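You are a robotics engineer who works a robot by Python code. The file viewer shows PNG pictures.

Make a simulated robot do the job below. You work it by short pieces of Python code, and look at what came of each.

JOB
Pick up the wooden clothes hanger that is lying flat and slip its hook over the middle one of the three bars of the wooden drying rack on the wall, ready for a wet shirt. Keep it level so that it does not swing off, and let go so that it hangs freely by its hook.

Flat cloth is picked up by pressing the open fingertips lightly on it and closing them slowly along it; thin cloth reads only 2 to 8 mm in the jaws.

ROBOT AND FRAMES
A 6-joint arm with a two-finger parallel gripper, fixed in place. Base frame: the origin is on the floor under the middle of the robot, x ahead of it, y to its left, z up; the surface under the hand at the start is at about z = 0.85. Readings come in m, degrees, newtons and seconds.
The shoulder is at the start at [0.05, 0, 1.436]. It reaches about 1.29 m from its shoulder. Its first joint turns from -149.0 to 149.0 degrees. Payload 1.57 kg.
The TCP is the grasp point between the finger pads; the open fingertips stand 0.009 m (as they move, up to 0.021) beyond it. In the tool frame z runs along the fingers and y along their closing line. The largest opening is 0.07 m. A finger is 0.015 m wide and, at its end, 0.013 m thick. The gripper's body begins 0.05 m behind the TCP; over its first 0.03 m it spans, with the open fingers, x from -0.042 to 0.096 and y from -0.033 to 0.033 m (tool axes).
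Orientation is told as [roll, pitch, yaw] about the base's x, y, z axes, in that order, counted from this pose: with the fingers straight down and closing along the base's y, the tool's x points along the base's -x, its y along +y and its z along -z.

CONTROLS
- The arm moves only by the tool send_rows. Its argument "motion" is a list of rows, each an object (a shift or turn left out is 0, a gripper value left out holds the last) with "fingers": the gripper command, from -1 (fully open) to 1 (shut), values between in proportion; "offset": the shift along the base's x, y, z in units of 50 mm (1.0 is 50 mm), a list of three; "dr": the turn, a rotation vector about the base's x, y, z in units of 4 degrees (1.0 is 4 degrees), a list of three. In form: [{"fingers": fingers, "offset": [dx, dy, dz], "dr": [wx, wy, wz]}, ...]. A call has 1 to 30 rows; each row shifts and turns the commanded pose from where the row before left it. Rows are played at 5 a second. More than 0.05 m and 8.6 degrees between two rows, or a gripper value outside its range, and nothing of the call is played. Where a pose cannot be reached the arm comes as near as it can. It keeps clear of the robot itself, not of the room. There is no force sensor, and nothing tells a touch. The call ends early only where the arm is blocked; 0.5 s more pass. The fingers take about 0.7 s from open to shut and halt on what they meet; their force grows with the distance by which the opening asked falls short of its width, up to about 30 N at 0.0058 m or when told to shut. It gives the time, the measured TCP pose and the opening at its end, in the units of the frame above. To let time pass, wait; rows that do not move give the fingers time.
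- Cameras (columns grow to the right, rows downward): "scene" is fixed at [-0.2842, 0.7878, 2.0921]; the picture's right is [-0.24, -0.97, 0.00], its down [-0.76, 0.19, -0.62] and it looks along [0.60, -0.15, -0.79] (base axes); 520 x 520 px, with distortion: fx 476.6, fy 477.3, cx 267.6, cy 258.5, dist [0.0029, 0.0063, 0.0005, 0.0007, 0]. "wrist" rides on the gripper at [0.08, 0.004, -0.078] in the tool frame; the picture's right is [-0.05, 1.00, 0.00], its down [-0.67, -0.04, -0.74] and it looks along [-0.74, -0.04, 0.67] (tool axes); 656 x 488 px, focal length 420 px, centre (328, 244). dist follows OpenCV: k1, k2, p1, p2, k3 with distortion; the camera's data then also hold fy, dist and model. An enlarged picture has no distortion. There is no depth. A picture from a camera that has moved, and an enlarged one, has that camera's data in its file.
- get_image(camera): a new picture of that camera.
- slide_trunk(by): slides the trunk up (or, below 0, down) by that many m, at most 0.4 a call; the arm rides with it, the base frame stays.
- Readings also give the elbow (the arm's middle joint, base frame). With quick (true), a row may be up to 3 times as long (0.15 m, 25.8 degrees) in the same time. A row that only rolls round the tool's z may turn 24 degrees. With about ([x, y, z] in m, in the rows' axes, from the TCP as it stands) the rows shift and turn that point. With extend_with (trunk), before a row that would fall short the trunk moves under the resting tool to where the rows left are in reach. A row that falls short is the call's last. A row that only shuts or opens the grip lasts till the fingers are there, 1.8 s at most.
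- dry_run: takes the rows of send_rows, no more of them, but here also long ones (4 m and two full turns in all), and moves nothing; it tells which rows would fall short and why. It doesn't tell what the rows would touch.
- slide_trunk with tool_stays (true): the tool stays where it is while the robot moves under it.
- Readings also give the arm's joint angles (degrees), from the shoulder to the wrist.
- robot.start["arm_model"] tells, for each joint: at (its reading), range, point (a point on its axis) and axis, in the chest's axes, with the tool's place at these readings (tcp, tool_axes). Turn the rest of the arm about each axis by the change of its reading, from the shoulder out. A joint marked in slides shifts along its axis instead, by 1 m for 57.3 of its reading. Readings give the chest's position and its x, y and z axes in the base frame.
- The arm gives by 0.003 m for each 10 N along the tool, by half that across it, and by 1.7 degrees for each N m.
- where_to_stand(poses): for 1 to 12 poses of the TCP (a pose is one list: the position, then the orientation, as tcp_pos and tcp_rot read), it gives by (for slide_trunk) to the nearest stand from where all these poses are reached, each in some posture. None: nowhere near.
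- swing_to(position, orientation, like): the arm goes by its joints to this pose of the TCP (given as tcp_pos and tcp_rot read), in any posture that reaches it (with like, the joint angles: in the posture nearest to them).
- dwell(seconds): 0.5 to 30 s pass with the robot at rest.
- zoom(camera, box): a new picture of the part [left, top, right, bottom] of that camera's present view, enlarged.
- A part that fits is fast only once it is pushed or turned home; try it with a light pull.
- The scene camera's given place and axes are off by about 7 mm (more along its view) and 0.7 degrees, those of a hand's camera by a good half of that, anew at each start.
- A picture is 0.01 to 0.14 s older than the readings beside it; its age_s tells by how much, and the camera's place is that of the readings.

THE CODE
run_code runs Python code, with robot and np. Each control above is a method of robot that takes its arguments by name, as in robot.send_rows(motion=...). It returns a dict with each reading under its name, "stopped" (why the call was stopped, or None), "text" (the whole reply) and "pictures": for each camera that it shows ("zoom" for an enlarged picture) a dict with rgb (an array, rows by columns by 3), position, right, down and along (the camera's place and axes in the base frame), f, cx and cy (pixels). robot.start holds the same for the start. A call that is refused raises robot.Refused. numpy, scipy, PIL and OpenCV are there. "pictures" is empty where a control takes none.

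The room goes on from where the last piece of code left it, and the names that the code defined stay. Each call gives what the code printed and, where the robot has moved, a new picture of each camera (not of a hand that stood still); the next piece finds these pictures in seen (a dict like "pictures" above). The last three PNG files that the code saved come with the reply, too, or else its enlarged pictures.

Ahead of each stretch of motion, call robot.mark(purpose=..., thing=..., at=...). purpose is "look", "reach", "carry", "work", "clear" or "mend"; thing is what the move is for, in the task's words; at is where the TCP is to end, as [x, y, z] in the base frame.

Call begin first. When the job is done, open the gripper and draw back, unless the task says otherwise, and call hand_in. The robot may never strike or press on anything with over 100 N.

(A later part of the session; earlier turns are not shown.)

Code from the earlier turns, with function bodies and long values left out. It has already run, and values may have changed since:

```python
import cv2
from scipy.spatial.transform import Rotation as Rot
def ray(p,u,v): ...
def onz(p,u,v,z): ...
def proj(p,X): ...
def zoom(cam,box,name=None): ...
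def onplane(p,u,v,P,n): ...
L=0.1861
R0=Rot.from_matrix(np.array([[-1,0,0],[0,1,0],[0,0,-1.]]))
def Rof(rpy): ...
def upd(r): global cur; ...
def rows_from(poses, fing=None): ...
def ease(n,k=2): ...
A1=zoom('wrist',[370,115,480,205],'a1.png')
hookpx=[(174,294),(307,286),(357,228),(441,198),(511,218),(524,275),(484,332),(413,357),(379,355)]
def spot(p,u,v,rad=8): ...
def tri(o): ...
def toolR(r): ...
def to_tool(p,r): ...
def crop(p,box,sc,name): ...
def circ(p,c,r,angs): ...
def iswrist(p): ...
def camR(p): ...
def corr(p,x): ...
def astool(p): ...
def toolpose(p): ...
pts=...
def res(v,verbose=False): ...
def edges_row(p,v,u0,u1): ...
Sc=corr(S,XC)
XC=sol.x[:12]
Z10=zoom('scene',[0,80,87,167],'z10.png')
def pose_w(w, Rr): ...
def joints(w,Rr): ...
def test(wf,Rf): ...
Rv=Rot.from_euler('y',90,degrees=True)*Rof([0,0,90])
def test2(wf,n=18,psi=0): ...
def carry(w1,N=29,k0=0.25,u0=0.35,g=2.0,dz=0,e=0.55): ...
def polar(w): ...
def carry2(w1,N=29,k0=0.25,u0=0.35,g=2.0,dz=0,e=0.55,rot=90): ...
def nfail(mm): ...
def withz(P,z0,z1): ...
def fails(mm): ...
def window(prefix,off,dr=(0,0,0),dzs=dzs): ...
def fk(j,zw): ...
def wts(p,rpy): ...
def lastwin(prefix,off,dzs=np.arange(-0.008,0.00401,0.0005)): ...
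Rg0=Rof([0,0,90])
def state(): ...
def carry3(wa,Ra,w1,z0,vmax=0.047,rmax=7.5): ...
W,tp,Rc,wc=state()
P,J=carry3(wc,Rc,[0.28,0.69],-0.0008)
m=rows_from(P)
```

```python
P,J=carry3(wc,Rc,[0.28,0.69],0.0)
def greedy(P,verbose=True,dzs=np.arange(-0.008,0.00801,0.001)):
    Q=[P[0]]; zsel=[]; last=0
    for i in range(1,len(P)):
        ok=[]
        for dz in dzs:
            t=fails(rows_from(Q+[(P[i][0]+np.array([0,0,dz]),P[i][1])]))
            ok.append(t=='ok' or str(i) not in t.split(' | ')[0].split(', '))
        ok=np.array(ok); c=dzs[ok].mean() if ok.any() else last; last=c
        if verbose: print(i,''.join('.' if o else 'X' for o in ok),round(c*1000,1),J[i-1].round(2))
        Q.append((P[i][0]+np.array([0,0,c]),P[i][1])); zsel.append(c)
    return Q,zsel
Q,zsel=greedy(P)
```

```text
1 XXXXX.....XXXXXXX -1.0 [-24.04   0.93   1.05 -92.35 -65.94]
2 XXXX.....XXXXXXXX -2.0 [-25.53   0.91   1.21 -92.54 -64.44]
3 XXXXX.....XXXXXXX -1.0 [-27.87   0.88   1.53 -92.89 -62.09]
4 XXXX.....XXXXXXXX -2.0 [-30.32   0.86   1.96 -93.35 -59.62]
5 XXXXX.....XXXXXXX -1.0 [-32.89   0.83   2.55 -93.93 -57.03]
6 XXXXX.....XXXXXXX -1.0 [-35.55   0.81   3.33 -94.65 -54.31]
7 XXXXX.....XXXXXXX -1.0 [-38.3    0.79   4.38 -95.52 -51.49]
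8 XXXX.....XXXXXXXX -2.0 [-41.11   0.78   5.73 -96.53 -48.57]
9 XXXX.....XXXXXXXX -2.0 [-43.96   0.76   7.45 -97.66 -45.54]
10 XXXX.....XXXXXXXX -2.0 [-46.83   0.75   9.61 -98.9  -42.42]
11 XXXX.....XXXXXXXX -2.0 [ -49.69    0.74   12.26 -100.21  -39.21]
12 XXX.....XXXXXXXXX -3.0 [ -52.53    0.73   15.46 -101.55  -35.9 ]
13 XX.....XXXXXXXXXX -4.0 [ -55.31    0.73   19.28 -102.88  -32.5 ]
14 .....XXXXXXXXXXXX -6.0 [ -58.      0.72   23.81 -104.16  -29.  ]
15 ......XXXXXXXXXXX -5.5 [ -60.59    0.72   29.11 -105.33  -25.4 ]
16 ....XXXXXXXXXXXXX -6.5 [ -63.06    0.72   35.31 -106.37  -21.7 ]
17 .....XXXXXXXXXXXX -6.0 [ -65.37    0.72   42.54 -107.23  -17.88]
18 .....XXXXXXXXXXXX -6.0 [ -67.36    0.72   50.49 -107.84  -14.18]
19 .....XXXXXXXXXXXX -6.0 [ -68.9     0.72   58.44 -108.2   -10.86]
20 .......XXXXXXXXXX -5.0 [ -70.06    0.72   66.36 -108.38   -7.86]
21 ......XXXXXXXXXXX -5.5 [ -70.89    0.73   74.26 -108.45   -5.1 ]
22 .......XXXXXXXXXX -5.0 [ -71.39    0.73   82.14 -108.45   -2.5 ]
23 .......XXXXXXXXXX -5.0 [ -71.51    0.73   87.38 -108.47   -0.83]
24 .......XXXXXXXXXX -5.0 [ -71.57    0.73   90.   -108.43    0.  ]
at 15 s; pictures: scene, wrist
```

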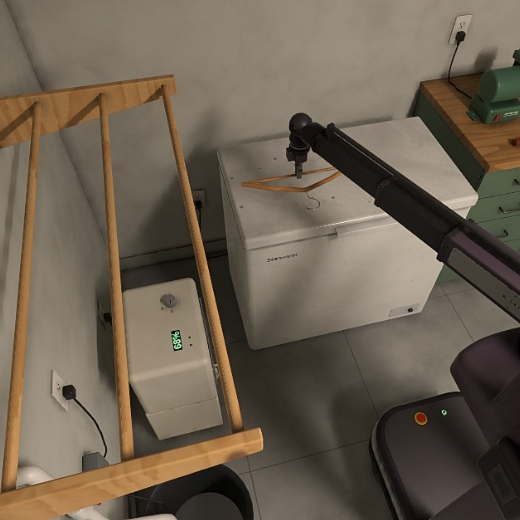

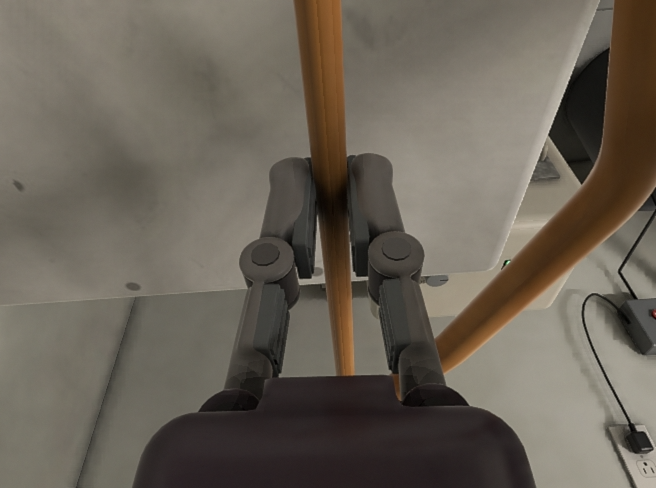

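```python
P,J=carry3(wc,Rc,[0.28,0.69],-0.0005); m=rows_from(P)
robot.mark(purpose='carry',thing='wooden clothes hanger to the drying rack',at=[0.094,0.69,1.1765])
r=upd(robot.send_rows(motion=m)); print(r['text'])
WH,tp,Rc,wc=state(); print(tp,Rc.as_euler('xyz',degrees=True),wc)
```

```text
{'stopped': None, 'time': 15.7, 'tcp_pos': [0.8691, 0.3851, 0.9904], 'tcp_rot': [2.3, 0.1, 90.2], 'opening': 0.0096, 'joint angles': [-25.0, 0.0, 11.4, 13.4, 0.9, -92.2, -65.2], 'chest position': [0.0006, -0.0008, 1.1767]}
time: 15.7
tcp_pos: [0.8691, 0.3851, 0.9904]
tcp_rot: [2.3, 0.1, 90.2]
opening: 0.0096
joint angles: [-25.0, 0.0, 11.4, 13.4, 0.9, -92.2, -65.2]
elbow: [0.7887, 0.3434, 1.1783]
out of reach, approached as far as the arm can: row 2 (row 2: the arm can't take that pose from this posture; short by 0.011 m and 0.0 degrees)
joints allow a turn about the tool's z of: [230.0, -100.0]
trunk travel left (down, up): [-0.671, 0.299]
chest position: [0.0006, -0.0008, 1.1767]
chest axes: [[1.0, 0.0, -0.0003], [0.0, 1.0, 0.0], [0.0003, 0.0, 1.0]]
[0.8708 0.3857 0.9901] [ 2.3765  0.0526 90.1139] [0.8785 0.3859 1.1761]
at 16 s; pictures: scene, wrist
```

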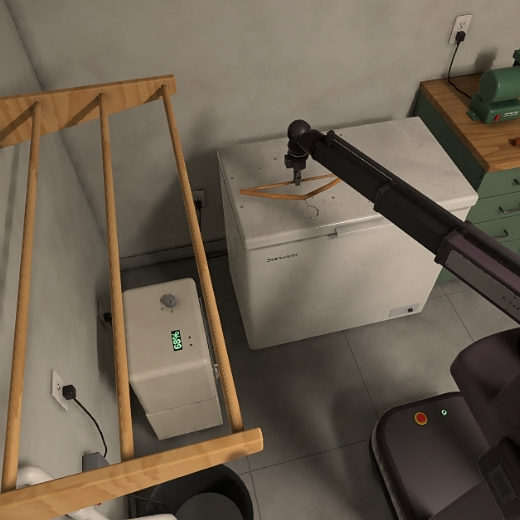

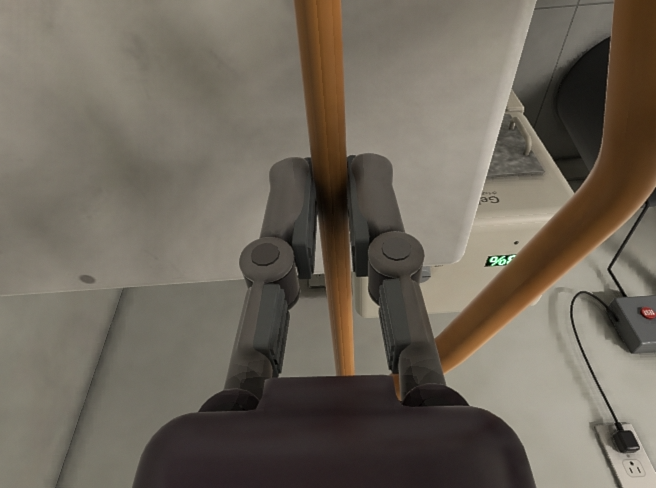

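```python
print(' '*16+'|')
for n in (0,1,2,3,4,8,12,13,14,20): print(lastwin([dict(offset=[0,0,0])]*n,[-0.04,0.02,0]),'zeros',n)
for z in np.arange(1.173,1.180,0.0005): print(round(z,4),wts([0.094,0.69,z],[90,0,90]),wts([0.9,0.37,z-L],[0,0,90]))
print(robot.dry_run(motion=[dict(offset=[-0.8,0.4,0])]))
import inspect
print([a for a in dir(robot) if not a.startswith('_')])
```

```text
|
XXXXXXXXXX..........XXXXX zeros 0
XXXXXXXXXXX..........XXXX zeros 1
XXXXXXXXXXXXXX..........X zeros 2
XXXXXXXXXXXX..........XXX zeros 3
XXXXXXXXXXXXXXX.......... zeros 4
XXXXXXXXXXXXXX..........X zeros 8
XXXXXXXXXX..........XXXXX zeros 12
XXXXXXXX..........XXXXXXX zeros 13
XXXXXXXXXXX..........XXXX zeros 14
XXXXXXX..........XXXXXXXX zeros 20
1.173 None None
1.1735 None None
1.174 None None
1.1745 0.0 None
1.175 0.0 0.0
1.1755 0.0 0.0
1.176 0.0 0.0
1.1765 0.0 0.0
1.177 0.0 0.0
1.1775 0.0 0.0
1.178 0.0 None
1.1785 None None
1.179 None None
1.1795 None None
{'stopped': None, 'text': 'every row is in reach', 'every row is in reach': '', 'pictures': {}}
['Refused', 'start']
at 16 s; pictures: scene, wrist
```

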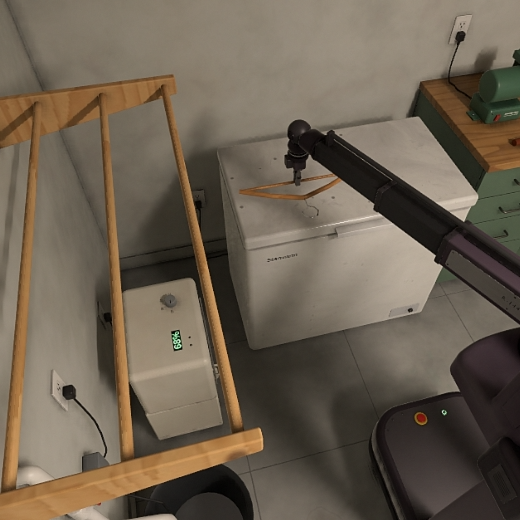

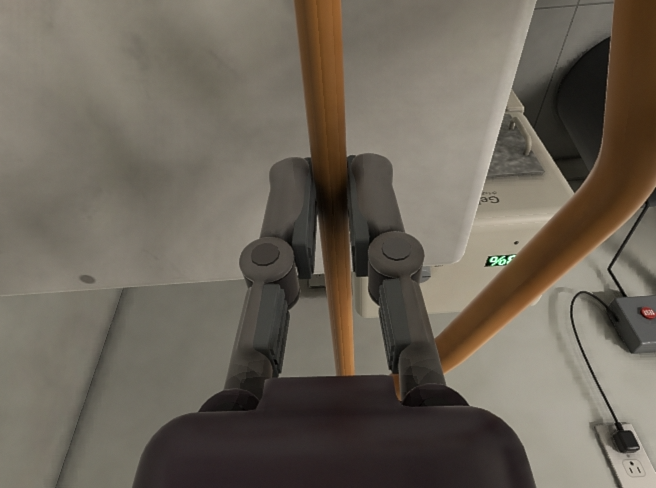

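```python
P,J=carry3(np.r_[wc[:2],1.1762],Rc,[0.28,0.69],0.0)
done=None
for i in range(len(P)-1,7,-1):
    p,Rr=P[i]; j=J[i-1]; sl=np.degrees(j[1]-0.4804)
    robot.mark(purpose='carry',thing='wooden clothes hanger to the drying rack',at=[float(x) for x in p])
    try:
        r=upd(robot.swing_to(position=[float(x) for x in p],orientation=[float(x) for x in Rr.as_euler('xyz',degrees=True)],like=[float(x) for x in (j[0],0,sl/2-1,sl/2+1,j[2],j[3],j[4])])); done=i; print(i,len(P),r['text']); break
    except robot.Refused as e: print(i,j.round(1),'refused',e)
WH,tp,Rc,wc=state(); print(tp,Rc.as_euler('xyz',degrees=True),wc)
```

```text
24 [ -71.6    0.7   90.  -108.4    0. ] refused it found no way there; nothing moved
23 [ -71.5    0.7   87.5 -108.5   -0.8] refused it found no way there; nothing moved
22 [ -71.4    0.7   82.4 -108.4   -2.4] refused it found no way there; nothing moved
21 [ -70.9    0.7   74.8 -108.4   -4.9] refused it found no way there; nothing moved
20 [ -70.2    0.7   67.1 -108.4   -7.6] refused it found no way there; nothing moved
{'stopped': None, 'time': 19.7, 'tcp_pos': [0.1447, 0.6766, 1.0846], 'tcp_rot': [61.1, 0.2, 89.9], 'opening': 0.0096, 'joint angles': [-69.2, 0.0, 6.2, 7.8, 59.4, -108.3, -10.3], 'chest position': [-0.0005, 0.0003, 1.1756]}
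19 25 time: 19.7
tcp_pos: [0.1447, 0.6766, 1.0846]
tcp_rot: [61.1, 0.2, 89.9]
opening: 0.0096
joint angles: [-69.2, 0.0, 6.2, 7.8, 59.4, -108.3, -10.3]
elbow: [0.2749, 0.5824, 1.1745]
trunk travel left (down, up): [-0.671, 0.299]
chest position: [-0.0005, 0.0003, 1.1756]
chest axes: [[1.0, 0.0, 0.0002], [0.0, 1.0, -0.0001], [-0.0002, 0.0001, 1.0]]
[0.1454 0.6763 1.0858] [61.0109  0.171  89.9478] [0.3082 0.6765 1.176 ]
at 20 s; pictures: scene, wrist
```

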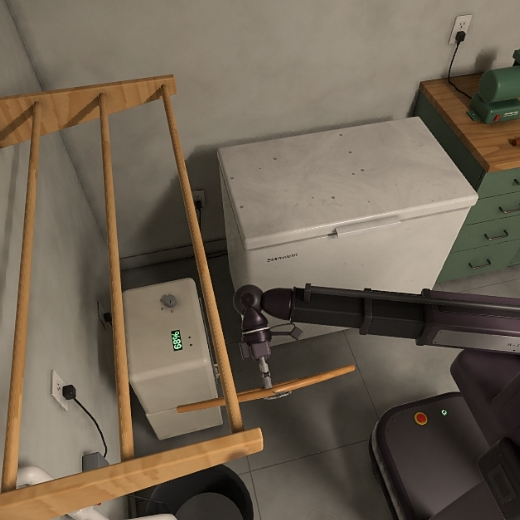

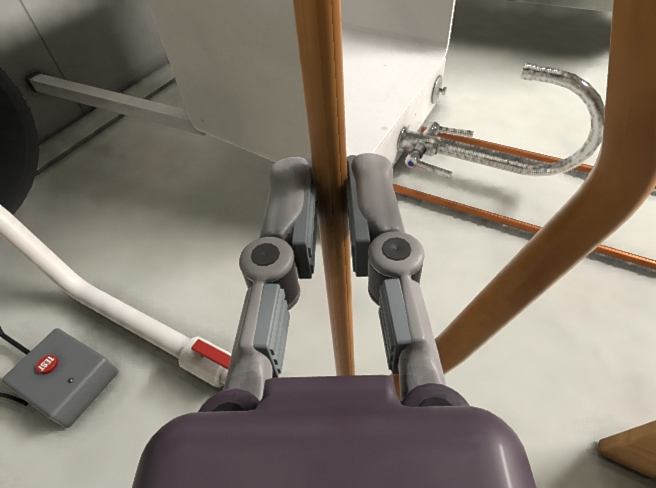

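```python
H1=zoom('wrist',[540,400,656,488],'h1.png')
SH=zoom('scene',[160,270,370,480],'sh.png')
q=corr(WH,XC); Y=np.array([0,1.,0])
print('bracket',onplane(q,598,446,np.array([0,1.195,0]),Y),onplane(q,603,466,np.array([0,1.195,0]),Y))
print('led',tri([(corr(p,XC),uv) for p,uv in pts['led']]+[(q,(70.5,380.5))]))
print('valve',onplane(q,205,362,np.array([0,1.16,0]),Y),'sink corner',onplane(q,398,150,np.array([0,1.195,0]),Y),onplane(q,205,133,np.array([0,1.17,0]),Y),'faucet',onplane(q,600,130,np.array([0,1.05,0]),Y))
print(onplane(corr(Z10,XC),5,406,np.array([0,1.195,0]),Y))
```

```text
bracket [-0.0803  1.195   1.3174] [-0.0581  1.195   1.3256]
led (array([0.1871, 1.156 , 0.6414]), [array([0.3283, 0.5447]), array([-0.5299, -0.1968]), array([-0.4382, -0.6367])])
valve [0.0732 1.16   0.7997] sink corner [-0.5579  1.195   0.8422] [-0.4019  1.17    0.397 ] faucet [-0.5667  1.05    1.2105]
[0.8119 1.195  1.3187]
at 20 s; pictures: h1.png, sh.png
```

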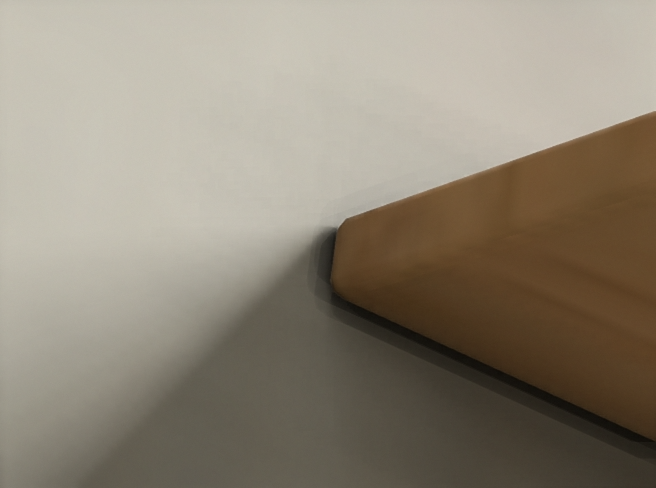

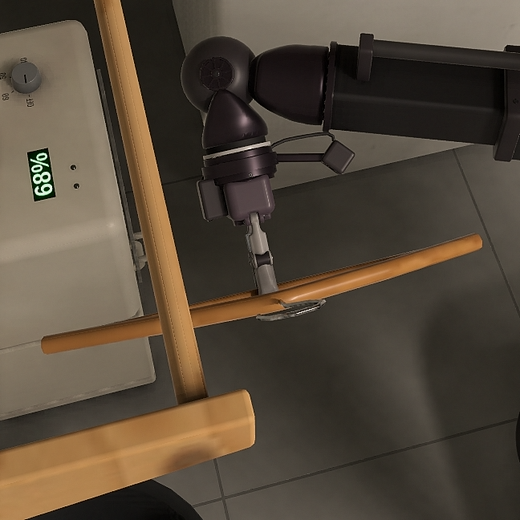

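```python
def swing_w(w,Rr):
    p,_=pose_w(w,Rr); j=joints(w,Rr); sl=np.degrees(j[1]-0.4804)
    return upd(robot.swing_to(position=[float(x) for x in p],orientation=[float(x) for x in Rr.as_euler('xyz',degrees=True)],like=[float(x) for x in (j[0],0,sl/2-1,sl/2+1,j[2],j[3],j[4])]))
wt=np.array([0.365,0.862,1.1762]); print(joints(wt,Rv))
robot.mark(purpose='carry',thing='wooden clothes hanger to the middle bar',at=[float(x) for x in pose_w(wt,Rv)[0]])
try:
    r=swing_w(wt,Rv)
except robot.Refused as e: print('refused',e)
WI,tp,Rc,wc=state(); print(tp,Rc.as_euler('xyz',degrees=True),wc)
SI=zoom('scene',[90,320,200,430],'si.png')
I1=zoom('wrist',[456,0,656,300],'i1.png')
```

```text
[ -69.9262    0.9178   90.     -110.0738    0.    ]
{'stopped': None, 'time': 21.4, 'tcp_pos': [0.1787, 0.8628, 1.1758], 'tcp_rot': [90.0, -0.1, 89.9], 'opening': 0.0096, 'joint angles': [-69.9, 0.0, 11.8, 13.3, 90.2, -109.9, 0.0], 'chest position': [-0.0004, 0.0002, 1.1756]}
[0.1778 0.8614 1.1757] [90.1608 -0.1004 89.82  ] [0.3639 0.8608 1.1751]
at 21 s; pictures: scene, wrist, si.png, i1.png
```

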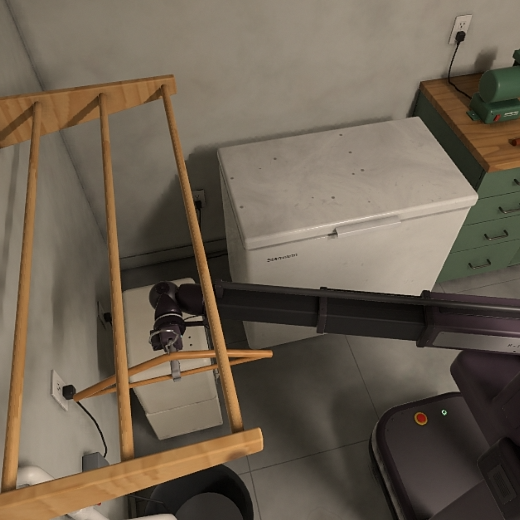

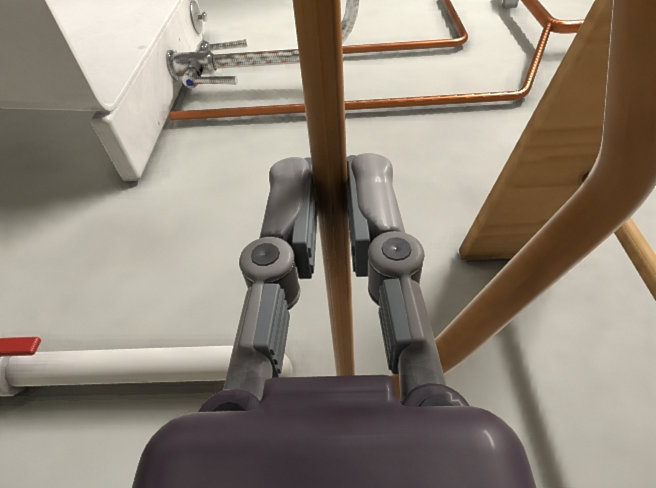

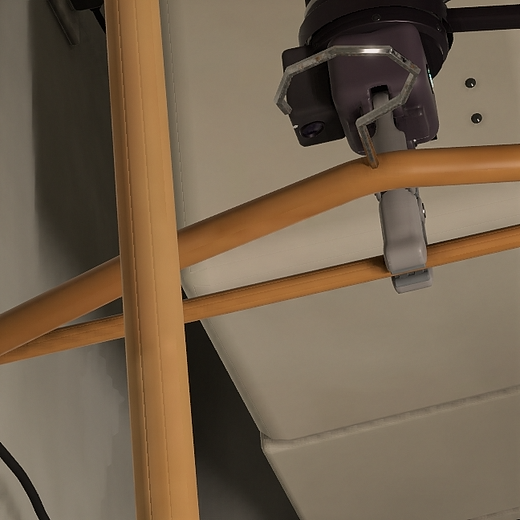

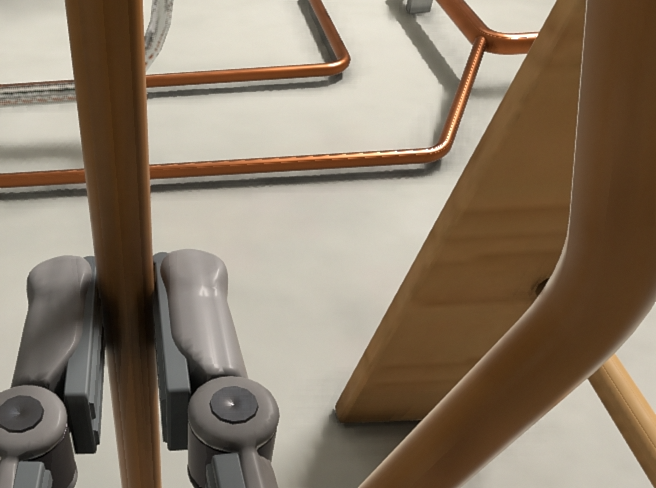

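```python
H=np.array([onz(corr(A1,XC),u,v,0.8544) for u,v in hookpx])
HT=np.c_[-(H[:,1]-0.3500),0.9505-H[:,0],np.full(len(H),0.017)]; print(HT)
def hookW(W):
    tp,Rt=toolpose(W); return tp+HT@Rt.T
SI2=zoom('scene',[128,310,198,380],'si2.png')
I2=zoom('wrist',[566,200,656,310],'i2.png')
q=corr(SI2,XC); print(np.array([proj(q,X) for X in hookW(WI)]).round(1))
# bar edges in the scene
def baredges(p,v,uc,hw,thr=0.55):
    im=cv2.GaussianBlur(p['rgb'].astype(np.float32),(0,0),0.6); u0=max(0,int(uc-hw)); u1=int(uc+hw)
    row=im[v,u0:u1]; sc=(row[:,0]-row[:,2]); c=int(uc-u0); top=np.median(sc[c-3:c+4]); out=[]
    for d in(-1,1):
        i=c
        while 0<i<len(sc)-1 and sc[i]>0.5*top+4: i+=d
        a,b=sc[i-d],sc[i]; out.append(u0+0.5+(i-d)+d*(a-(0.5*top+4))/(a-b+1e-9))
    return out
Xh=np.array([1.,0,0])
for name,y in (('outer',0.769),('middle',0.919),('inner',1.069)):
    for x in (0.02,0.1,0.2,0.3,0.45,0.65):
        uv=proj(Sc,[x,y,1.426]); b=[uv[0]-30,uv[1]-30,uv[0]+30,uv[1]+30]
        if b[0]<0: b[0],b[2]=0,60
        p=zoom('scene',b); q=corr(p,XC); c=proj(q,[x,y,1.426]); a,bb=baredges(p,int(c[1]),c[0],100)
        r1,r2=ray(q,a,int(c[1])+.5),ray(q,bb,int(c[1])+.5)
        a1,a2=np.arctan2(r1[1],-r1[2]),np.arctan2(r2[1],-r2[2]); am=(a1+a2)/2; hgt=q['position'][2]-1.426
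        print(name,x,'y',round(q['position'][1]+hgt*np.tan(am),4),'dia',round(2*hgt/np.cos(am)*np.sin(abs(a1-a2)/2),4))
```

```text
[[-0.0002  0.0912  0.017 ]
 [ 0.0002  0.1254  0.017 ]
 [ 0.0179  0.1362  0.017 ]
 [ 0.0259  0.1561  0.017 ]
 [ 0.0186  0.1746  0.017 ]
 [ 0.0001  0.1809  0.017 ]
 [-0.0182  0.1736  0.017 ]
 [-0.0257  0.156   0.017 ]
 [-0.0244  0.1469  0.017 ]]
[[309.3 352.6]
 [289.2 288.1]
 [355.1 251.3]
 [376.  204.1]
 [334.  172.2]
 [251.1 175.4]
 [177.6 207.8]
 [159.8 250.8]
 [172.3 268. ]]
outer 0.02 y 0.7701 dia 0.0177
outer 0.1 y 0.77 dia 0.0178
outer 0.2 y 0.77 dia 0.0177
outer 0.3 y 0.77 dia 0.0177
outer 0.45 y 0.7699 dia 0.0178
outer 0.65 y 0.7698 dia 0.0179
middle 0.02 y 0.9194 dia 0.0173
middle 0.1 y 0.9193 dia 0.0174
middle 0.2 y 0.9192 dia 0.0174
middle 0.3 y 0.9191 dia 0.0173
middle 0.45 y 0.919 dia 0.0174
middle 0.65 y 0.9187 dia 0.0175
inner 0.02 y 1.0687 dia 0.0173
inner 0.1 y 1.0686 dia 0.0173
inner 0.2 y 1.0684 dia 0.0174
inner 0.3 y 1.0682 dia 0.0173
inner 0.45 y 1.068 dia 0.0172
inner 0.65 y 1.0676 dia 0.0173
at 21 s; pictures: si2.png, i2.png
```

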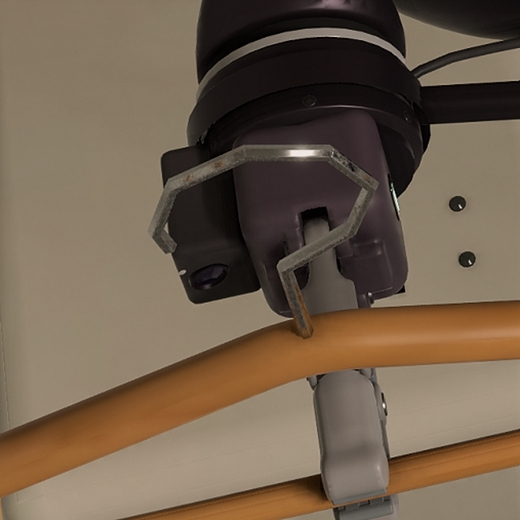

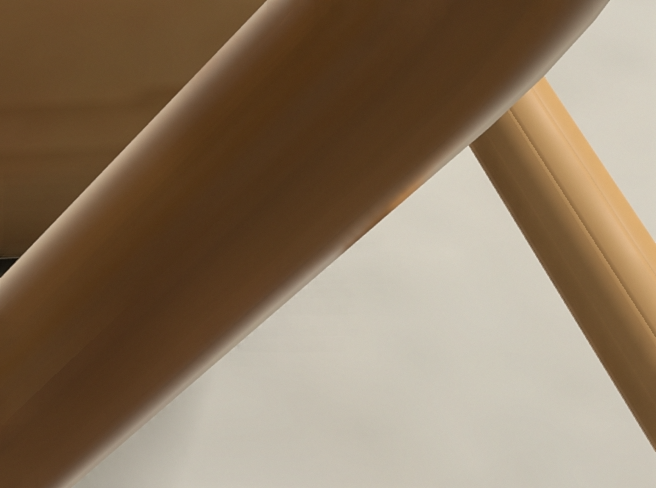

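```python
def barplane(q,e1,e2):
    # returns camera (y,z) and direction angle in the y-z plane of the bar's axis, and its angular radius
    an=lambda uv:(lambda d:np.arctan2(d[2],d[1]))(ray(q,*uv))
    a1=[an(u) for u in e1]; a2=[an(u) for u in e2]
    return q['position'][1:],(np.mean(a1)+np.mean(a2))/2,abs(np.mean(a1)-np.mean(a2))/2,np.degrees(a1),np.degrees(a2)
c,am,ar,a1,a2=barplane(corr(I2,XC),[(470,145),(656,450)],[(543,78),(656,243)]); print(c,np.degrees(am),a1,a2)
def cross(c,am,yat):
    cs=Sc['position'][1:]; d2=np.array([yat,1.426])-cs; d1=np.array([np.cos(am),np.sin(am)])
    t=np.linalg.solve(np.c_[d1,-d2],cs-c); return c+t[0]*d1,t[0]
X,dist=cross(c,am,1.0686); print(X,'dia',2*dist*np.sin(ar))
tp,Rt=toolpose(WI); q=corr(SI2,XC)
for n,t in dict(tipR=[0.0075,0.005+0.012,0.019],tipL=[-0.0075,0.017,0.019],barL=[-0.05,0,0.017],barR=[0.03,0,0.017],ball=[0,0,-L]).items(): print(n,proj(q,tp+Rt@np.array(t)))
SI3=zoom('scene',[130,265,200,335],'si3.png')
print(proj(corr(SI3,XC),tp-L*Rt[:,2]))
```

```text
[0.7791 1.1795] 40.50715890894017 [39.2339 39.2145] [41.7652 41.815 ]
[1.0683 1.4266] dia 0.01703686412636055
tipR [381.6631 479.3918]
tipL [326.0261 492.0185]
barL [177.9031 547.8096]
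barR [471.0441 480.9968]
ball [276.3151 -94.165 ]
[261.5151 239.735 ]
at 21 s; pictures: si3.png
```

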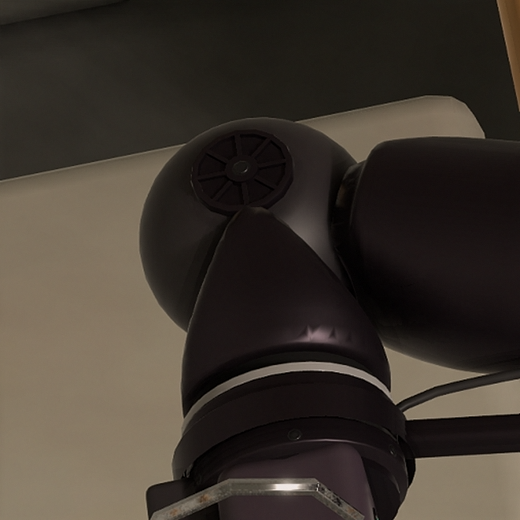

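```python
robot.mark(purpose='carry',thing='wooden clothes hanger to the middle bar',at=[0.178,0.862,1.2588])
r=upd(robot.slide_trunk(by=0.083))
WJ,tp,Rc,wc=state(); print(tp,Rc.as_euler('xyz',degrees=True),wc)
SJ=zoom('scene',[105,290,185,370],'sj.png')
J1=zoom('wrist',[476,0,656,134],'j1.png')
print(np.array([proj(corr(SJ,XC),X) for X in hookW(WJ)]).round(1))
```

```text
{'stopped': None, 'time': 22.9, 'tcp_pos': [0.1788, 0.862, 1.26], 'tcp_rot': [89.9, -0.1, 89.9], 'opening': 0.0096, 'joint angles': [-69.9, 0.0, 11.8, 13.3, 90.0, -110.0, -0.1], 'chest position': [0.0006, 0.0008, 1.2594]}
[0.1784 0.8629 1.2592] [90.0475  0.0461 89.8637] [0.3645 0.8624 1.259 ]
[[364.7 296.2]
 [343.6 230.8]
 [405.4 194.8]
 [424.  147.4]
 [382.8 114. ]
 [303.4 115.6]
 [234.  147. ]
 [218.4 190.4]
 [231.1 208.2]]
at 23 s; pictures: scene, wrist, sj.png, j1.png
```

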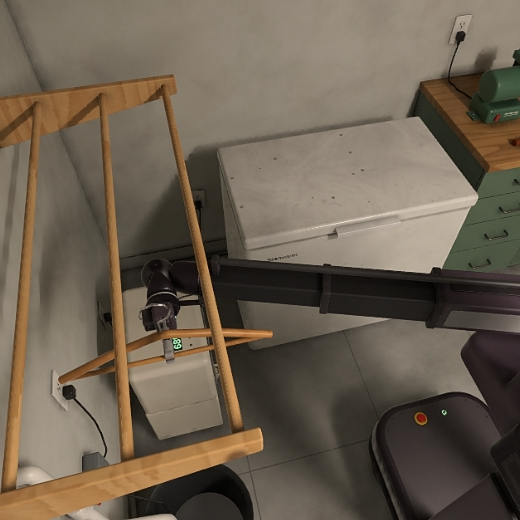

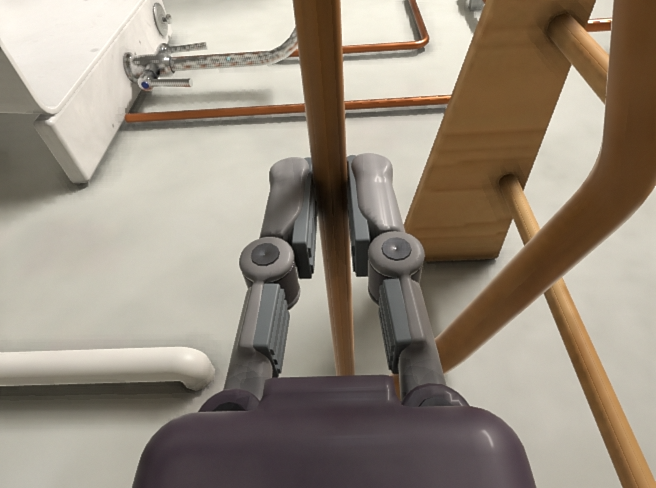

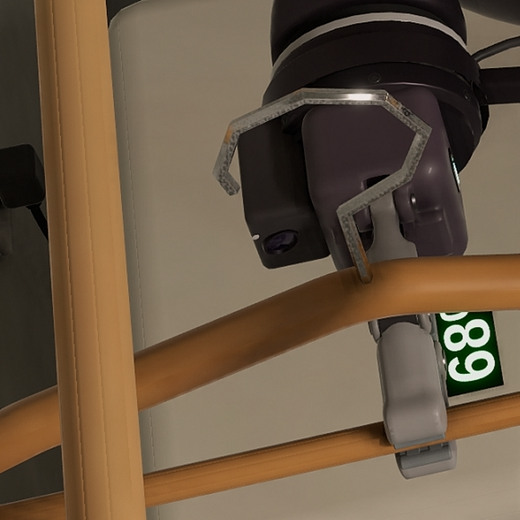

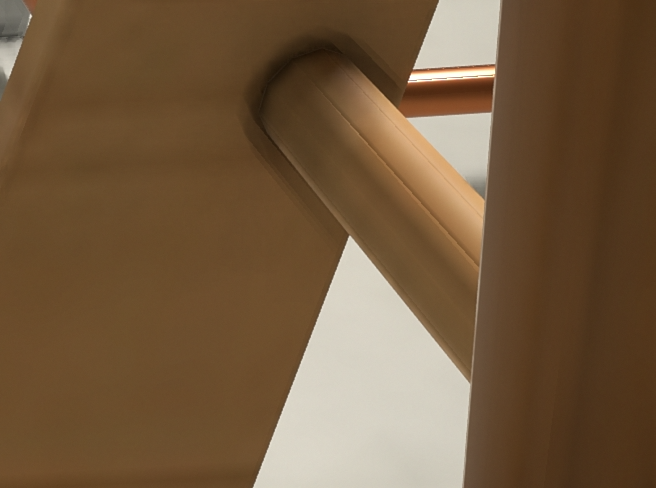

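```python
c,am,ar,a1,a2=barplane(corr(J1,XC),[(349,235),(470,382)],[(406,118),(484,200)]); print(a1,a2)
X,dist=cross(c,am,0.9193); print('middle',X,2*dist*np.sin(ar))
c2,am2,ar2,a1,a2=barplane(corr(WJ,XC),[(544,294),(620,487)],[(562,277),(655,484)]); print(a1,a2)
X2,dist=cross(c2,am2,1.0686); print('inner',X2,2*dist*np.sin(ar2))
cI,amI,_,_,_=barplane(corr(I2,XC),[(470,145),(656,450)],[(543,78),(656,243)])
t=np.linalg.solve(np.c_[[np.cos(am2),np.sin(am2)],[-np.cos(amI),-np.sin(amI)]],cI-c2); print('inner by wrist only',c2+t[0]*np.array([np.cos(am2),np.sin(am2)]))
BAR=np.array([0.9193,1.4266])
def Ralpha(al): return Rot.from_euler('y',90+al,degrees=True)*Rg0
def clear(w,al,bar=BAR):
    p,Rr=pose_w(w,Ralpha(al)); Hh=(p+HT@(Rr*R0).as_matrix().T)[:,1:]; d=[]
    for a,b in zip(Hh[:-1],Hh[1:]):
        t=np.clip((bar-a)@(b-a)/((b-a)@(b-a)),0,1); d.append(np.linalg.norm(bar-a-t*(b-a)))
    return min(d)-0.009-0.002
for y in np.arange(0.86,0.9301,0.005):
    print(round(y,3),' '.join('%3d'%round(clear([0.365,y,wc[2]],al)*1000) for al in range(0,19)))
```

```text
[47.1212 47.1716] [51.9053 51.8759]
middle [0.9193 1.4259] 0.01768125960356247
[27.989  27.7337] [30.9416 30.804 ]
inner [1.0688 1.4255] 0.017375497256278204
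inner by wrist only [1.0637 1.4227]
0.86  25  24  23  23  23  23  24  24  24  25  26  27  28  30  31  33  35  37  38
0.865  20  19  18  18  18  18  19  19  20  20  21  23  24  26  27  29  31  33  35
0.87  15  14  13  13  13  13  14  14  15  16  17  18  20  22  24  26  28  30  32
0.875  11   9   8   8   8   8   9   9  10  11  12  14  16  18  20  22  25  27  29
0.88   6   5   3   3   3   3   4   4   5   7   8  10  13  15  17  20  22  25  27
0.885   1   0  -1  -2  -2  -2  -1  -1   1   3   5   7  10  12  15  18  20  23  23
0.89  -3  -5  -6  -7  -7  -7  -6  -5  -3   0   2   5   8  11  14  16  18  18  18
0.895  -8  -9 -10 -10 -10 -10 -11  -8  -5  -2   1   4   7  10  13  13  13  13  13
0.9 -10  -8  -7  -6  -5  -5  -6  -5  -3   0   2   5   8   8   8   8   8   8   8
0.905  -5  -4  -2  -1   0  -1  -1   0   1   3   5   5   4   3   3   3   3   3   3
0.91  -2   1   2   4   5   4   4   4   5   4   2   0  -1  -2  -2  -2  -2  -2  -2
0.915   0   3   6   8  10   9   9   7   4   2  -1  -4  -6  -7  -7  -7  -7  -7  -7
0.92   1   5   8  11  12  10   7   4   2  -1  -4  -6  -9 -10 -10 -10 -10 -10 -10
0.925   0   3   6   7   7   6   4   2  -1  -4  -6  -9 -10  -8  -5  -5  -5  -5  -5
0.93  -2   0   1   3   2   1   0  -1  -4  -6  -9 -10  -8  -5  -3   0   0   0   0
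at 23 s; pictures: none, as the robot has not moved
```

```python
BAR=np.array([0.9193,1.426])
path=[(0.8640,2.0),(0.8675,5.5),(0.8735,9.0),(0.8810,12.0),(0.8885,13.2),(0.8950,12.9),(0.9000,11.6),(0.9040,10.2),(0.9075,8.8),(0.9110,7.3),(0.9145,5.6),(0.9175,3.7),(0.9189,1.8),(0.9189,0.4)]
print([round(clear([0.365,y,wc[2]],al,BAR)*1000,1) for y,al in path])
def hookrows(path,wc,Rc): return rows_from([pose_w(wc,Rc)]+[pose_w([wc[0],y,wc[2]],Ralpha(al)) for y,al in path])
m=hookrows(path,wc,Rc); print(fails(m))
robot.mark(purpose='carry',thing='hanger hook over the middle bar',at=[0.178,0.919,1.260])
r=upd(robot.send_rows(motion=m)); print(r['text'])
WK,tp,Rc,wc=state(); print(tp,Rc.as_euler('xyz',degrees=True),wc)
SK=zoom('scene',[85,290,165,370],'sk.png')
```

```text
[np.float64(18.9), np.float64(16.0), np.float64(12.6), np.float64(12.5), np.float64(12.3), np.float64(10.6), np.float64(7.5), np.float64(5.3), np.float64(4.6), np.float64(5.7), np.float64(8.6), np.float64(11.7), np.float64(7.6), np.float64(3.1)]
ok
{'stopped': None, 'time': 26.5, 'tcp_pos': [0.1791, 0.9184, 1.2603], 'tcp_rot': [90.5, -0.3, 90.4], 'opening': 0.0096, 'joint angles': [-71.1, 0.0, 13.3, 14.8, 90.4, -109.3, -0.1], 'chest position': [0.0006, 0.0006, 1.2595]}
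time: 26.5
tcp_pos: [0.1791, 0.9184, 1.2603]
tcp_rot: [90.5, -0.3, 90.4]
opening: 0.0096
joint angles: [-71.1, 0.0, 13.3, 14.8, 90.4, -109.3, -0.1]
elbow: [0.3354, 0.8232, 1.261]
joints allow a turn about the tool's z of: [170.0, -170.0]
trunk travel left (down, up): [-0.754, 0.216]
chest position: [0.0006, 0.0006, 1.2595]
chest axes: [[1.0, 0.0, 0.0002], [0.0, 1.0, -0.0001], [-0.0002, 0.0001, 1.0]]
[0.18   0.9179 1.2612] [90.3265 -0.1681 90.3247] [0.3661 0.9189 1.2601]
at 27 s; pictures: scene, wrist, sk.png
```

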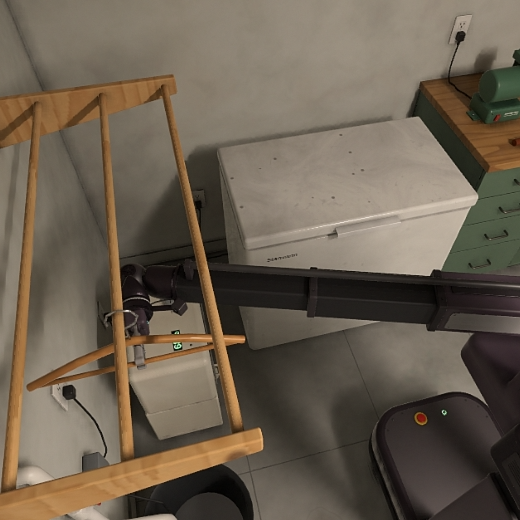

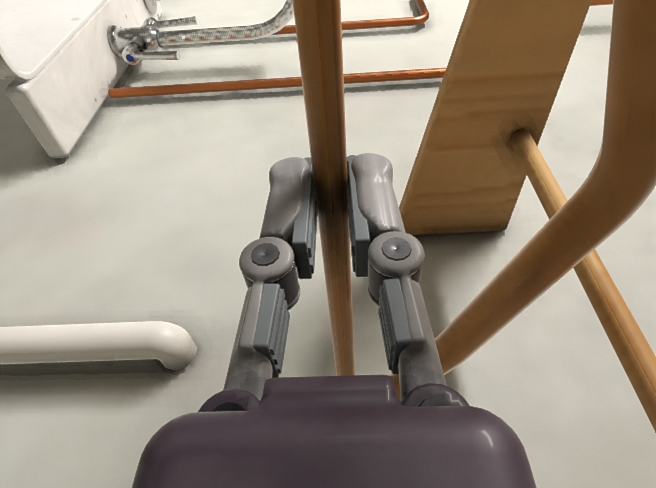

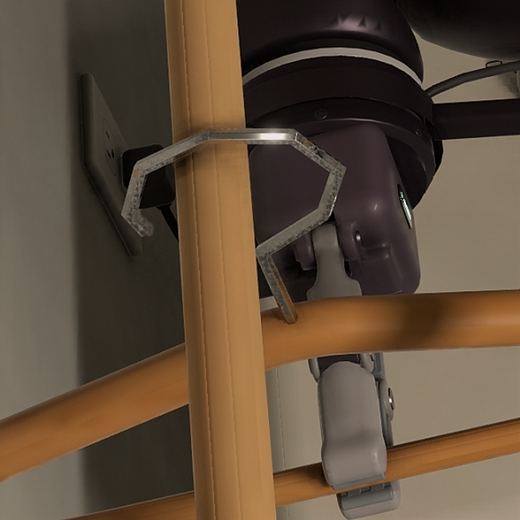

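```python
print('gap',clear(wc,0.33,BAR))
robot.mark(purpose='carry',thing='hanger hook onto the middle bar',at=[0.179,0.9185,1.2565])
r=upd(robot.slide_trunk(by=-0.004))
SL=zoom('scene',[85,290,165,370],'sl.png')
robot.mark(purpose='clear',thing='wooden clothes hanger',at=[0.179,0.9185,1.2565])
r=upd(robot.send_rows(motion=[dict(fingers=0.4),dict(fingers=-0.3),dict(fingers=-1)]))
WM,tp,Rc,wc=state(); print(tp,Rc.as_euler('xyz',degrees=True),wc)
SM=zoom('scene',[85,290,165,370],'sm.png')
```

```text
gap 0.0038472296369911306
{'stopped': None, 'time': 27.3, 'tcp_pos': [0.1783, 0.9175, 1.2602], 'tcp_rot': [91.0, -0.3, 90.1], 'opening': 0.0096, 'joint angles': [-71.1, 0.0, 13.3, 14.8, 91.0, -109.2, 0.2], 'chest position': [-0.0007, -0.0018, 1.2549]}
{'stopped': None, 'time': 29.5, 'tcp_pos': [0.1789, 0.9174, 1.257], 'tcp_rot': [90.4, 0.0, 90.2], 'opening': 0.0697, 'joint angles': [-71.1, 0.0, 13.3, 14.8, 90.5, -109.2, 0.1], 'chest position': [-0.0001, 0.0002, 1.2548]}
[0.1789 0.9173 1.2562] [90.4857  0.0974 90.244 ] [0.365  0.9181 1.2546]
at 30 s; pictures: scene, wrist, sl.png, sm.png
```

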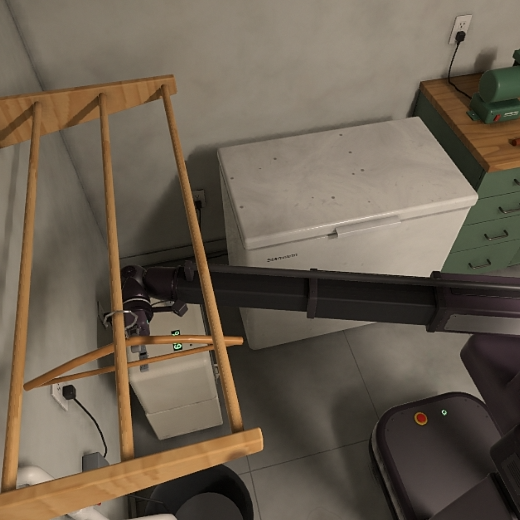

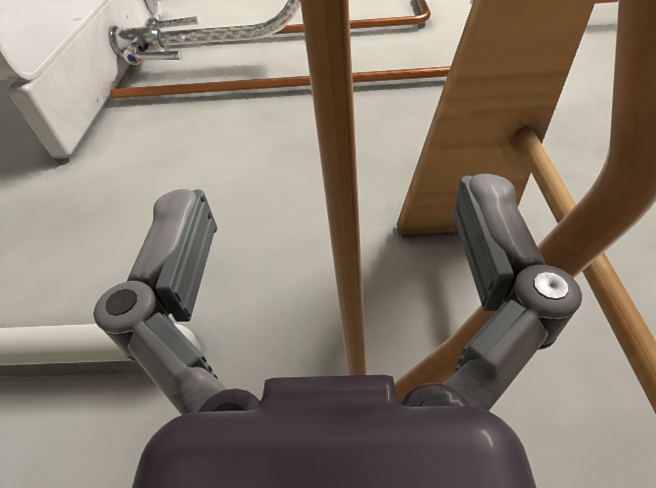

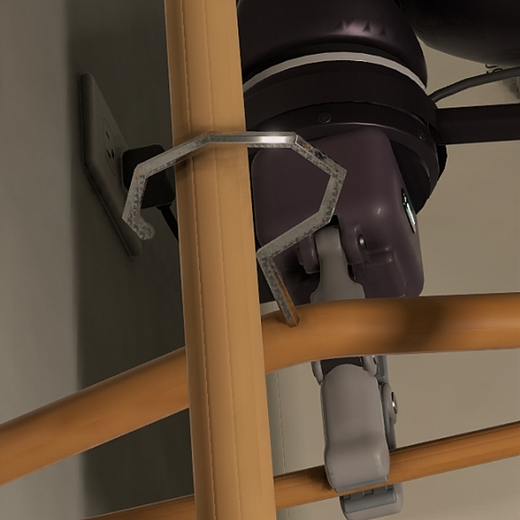

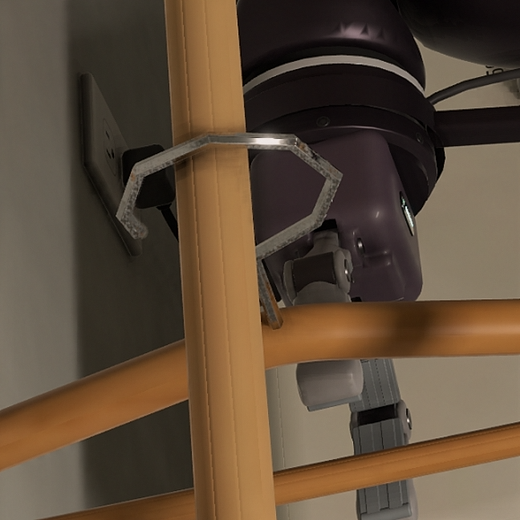

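```python
z=wc[2]
wp=[(0.378,0.917,90.4),(0.402,0.914,89),(0.428,0.903,83),(0.450,0.880,75),(0.466,0.848,67),(0.478,0.810,59.5),(0.487,0.772,53),(0.494,0.736,48),(0.498,0.710,45.5),(0.500,0.700,45)]
P=[pose_w(wc,Rc)]+[pose_w([x,y,z],Rot.from_euler('y',t,degrees=True)*Rg0) for x,y,t in wp]
print([joints([x,y,z],Rot.from_euler('y',t,degrees=True)*Rg0)[3].round(1) for x,y,t in wp])
wp=[(0.376,0.917,90.4),(0.396,0.914,88),(0.413,0.903,81),(0.425,0.880,73),(0.434,0.848,65),(0.442,0.810,57),(0.448,0.772,50),(0.453,0.736,44),(0.456,0.710,41),(0.457,0.700,40)]
P=[pose_w(wc,Rc)]+[pose_w([x,y,z],Rot.from_euler('y',t,degrees=True)*Rg0) for x,y,t in wp]
print([joints([x,y,z],Rot.from_euler('y',t,degrees=True)*Rg0)[3].round(1) for x,y,t in wp])
m=rows_from(P); print([p.round(3) for p,_ in P]); print(max(np.linalg.norm(r['offset']) for r in m),max(np.linalg.norm(r['dr']) for r in m)*4,fails(m))
if max(np.linalg.norm(r['offset']) for r in m)<1:
    robot.mark(purpose='clear',thing='wooden clothes hanger',at=[float(x) for x in P[-1][0]])
    r=upd(robot.send_rows(motion=m)); print(r['text'])
SN=zoom('scene',[10,220,270,480],'sn.png')
```

```text
[np.float64(-109.7), np.float64(-111.1), np.float64(-112.5), np.float64(-113.6), np.float64(-113.9), np.float64(-113.7), np.float64(-113.2), np.float64(-112.6), np.float64(-112.4), np.float64(-112.5)]
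[np.float64(-109.6), np.float64(-110.7), np.float64(-111.6), np.float64(-112.0), np.float64(-112.0), np.float64(-111.4), np.float64(-110.6), np.float64(-109.5), np.float64(-109.0), np.float64(-108.9)]
[array([0.179, 0.917, 1.256]), array([0.19 , 0.917, 1.256]), array([0.21 , 0.914, 1.248]), array([0.229, 0.903, 1.226]), array([0.247, 0.88 , 1.2  ]), array([0.265, 0.848, 1.176]), array([0.286, 0.81 , 1.153]), array([0.305, 0.772, 1.135]), array([0.324, 0.736, 1.121]), array([0.334, 0.71 , 1.114]), array([0.337, 0.7  , 1.112])]
0.9764205285682078 7.999999999999998 4, 5, 6, 7, 8, 9, 10 | 0.011 m and 2.0
{'stopped': None, 'time': 31.6, 'tcp_pos': [0.2417, 0.8863, 1.2094], 'tcp_rot': [75.7, -0.1, 89.7], 'opening': 0.0697, 'joint angles': [-67.1, 0.0, 13.1, 14.5, 74.6, -111.9, -5.9], 'chest position': [-0.0002, 0.0004, 1.2548]}
time: 31.6
tcp_pos: [0.2417, 0.8863, 1.2094]
tcp_rot: [75.7, -0.1, 89.7]
opening: 0.0697
joint angles: [-67.1, 0.0, 13.1, 14.5, 74.6, -111.9, -5.9]
elbow: [0.3836, 0.7936, 1.2534]
out of reach, approached as far as the arm can: row 4 (row 4: the arm would meet the robot's body; short by 0.012 m and 3.0 degrees)
joints allow a turn about the tool's z of: [170.0, 0.0]
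trunk travel left (down, up): [-0.75, 0.22]
chest position: [-0.0002, 0.0004, 1.2548]
chest axes: [[1.0, 0.0, 0.0003], [0.0, 1.0, -0.0003], [-0.0003, 0.0003, 1.0]]
at 32 s; pictures: scene, wrist, sn.png
```

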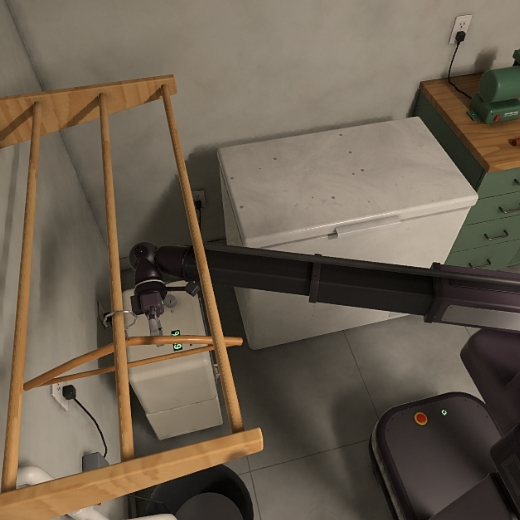

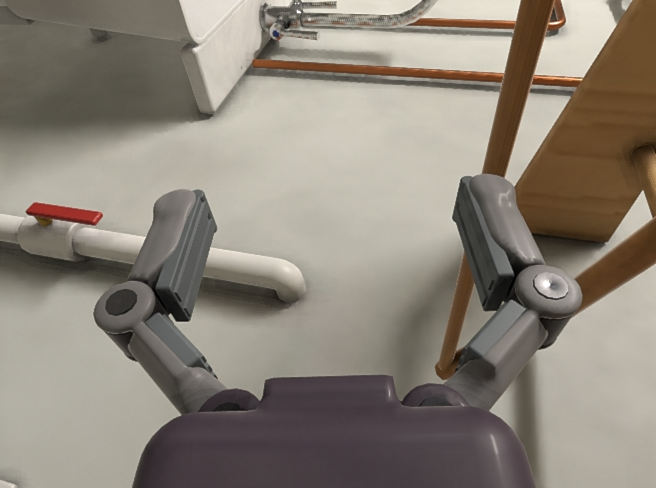

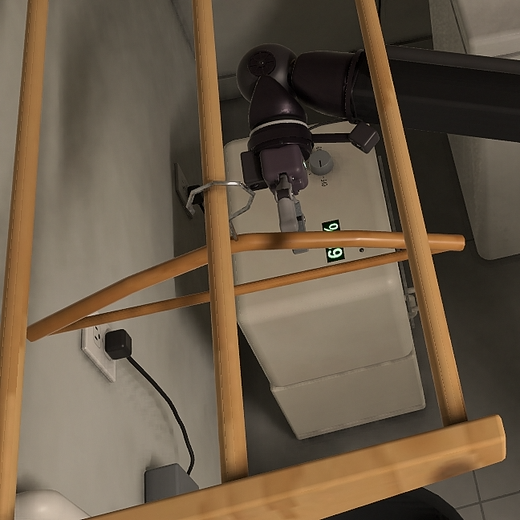

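```python
W,tp,Rc,wc=state(); Re=Rot.from_euler('y',25,degrees=True)*Rg0; ok=False
for dz in (0,0.0007,-0.0007):
    wt=np.array([0.45,0.68,1.255+dz]); print(joints(wt,Re))
    robot.mark(purpose='clear',thing='wooden clothes hanger',at=[float(x) for x in pose_w(wt,Re)[0]])
    try:
        r=swing_w(wt,Re); ok=True; break
    except robot.Refused as e: print('refused',e)
F1=zoom('scene',[10,220,270,480],'f1.png')
F2=zoom('scene',[85,290,165,370],'f2.png')
q=corr(F1,XC)
for nm,uv in (('wall end',(30,333)),('room end',(464,243))): print(nm,onplane(q,*uv,np.array([0.168,0,0]),Xh))
```

```text
[ -59.5345    0.7889   21.8965 -102.3731  -28.0631]
{'stopped': None, 'time': 33.8, 'tcp_pos': [0.371, 0.6796, 1.0872], 'tcp_rot': [25.1, -0.2, 90.0], 'opening': 0.0697, 'joint angles': [-59.5, 0.0, 8.2, 9.5, 22.1, -102.4, -28.3], 'chest position': [0.0, 0.0002, 1.2551]}
wall end [0.168  1.1214 1.267 ]
room end [0.168  0.7208 1.2534]
at 34 s; pictures: scene, wrist, f1.png, f2.png
```

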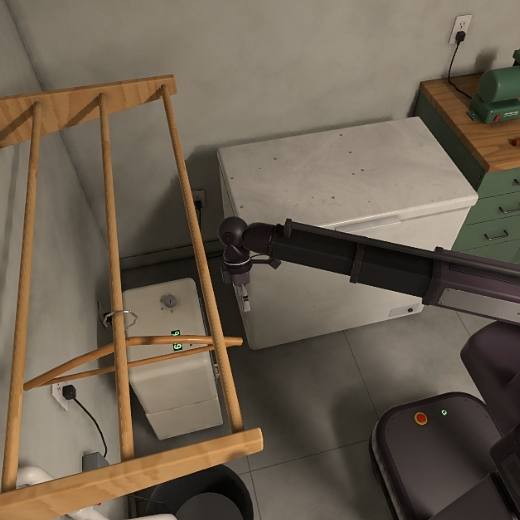

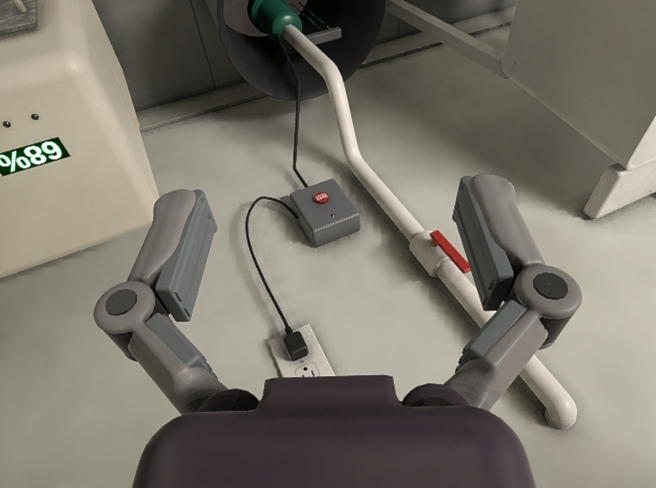

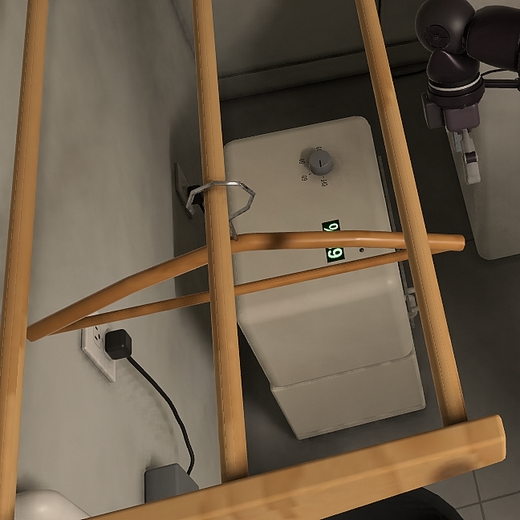

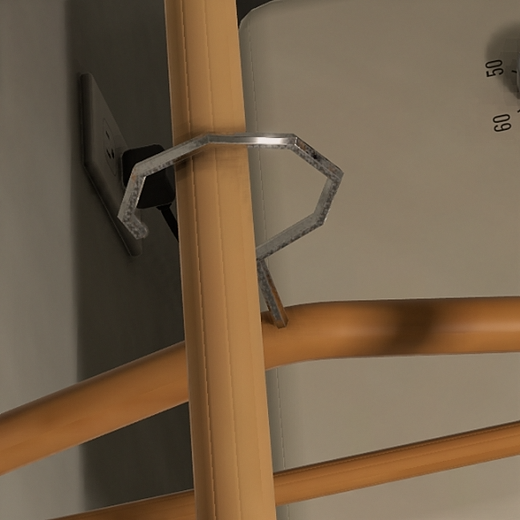

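Request:
hand_in()

```text
Handed in.
```

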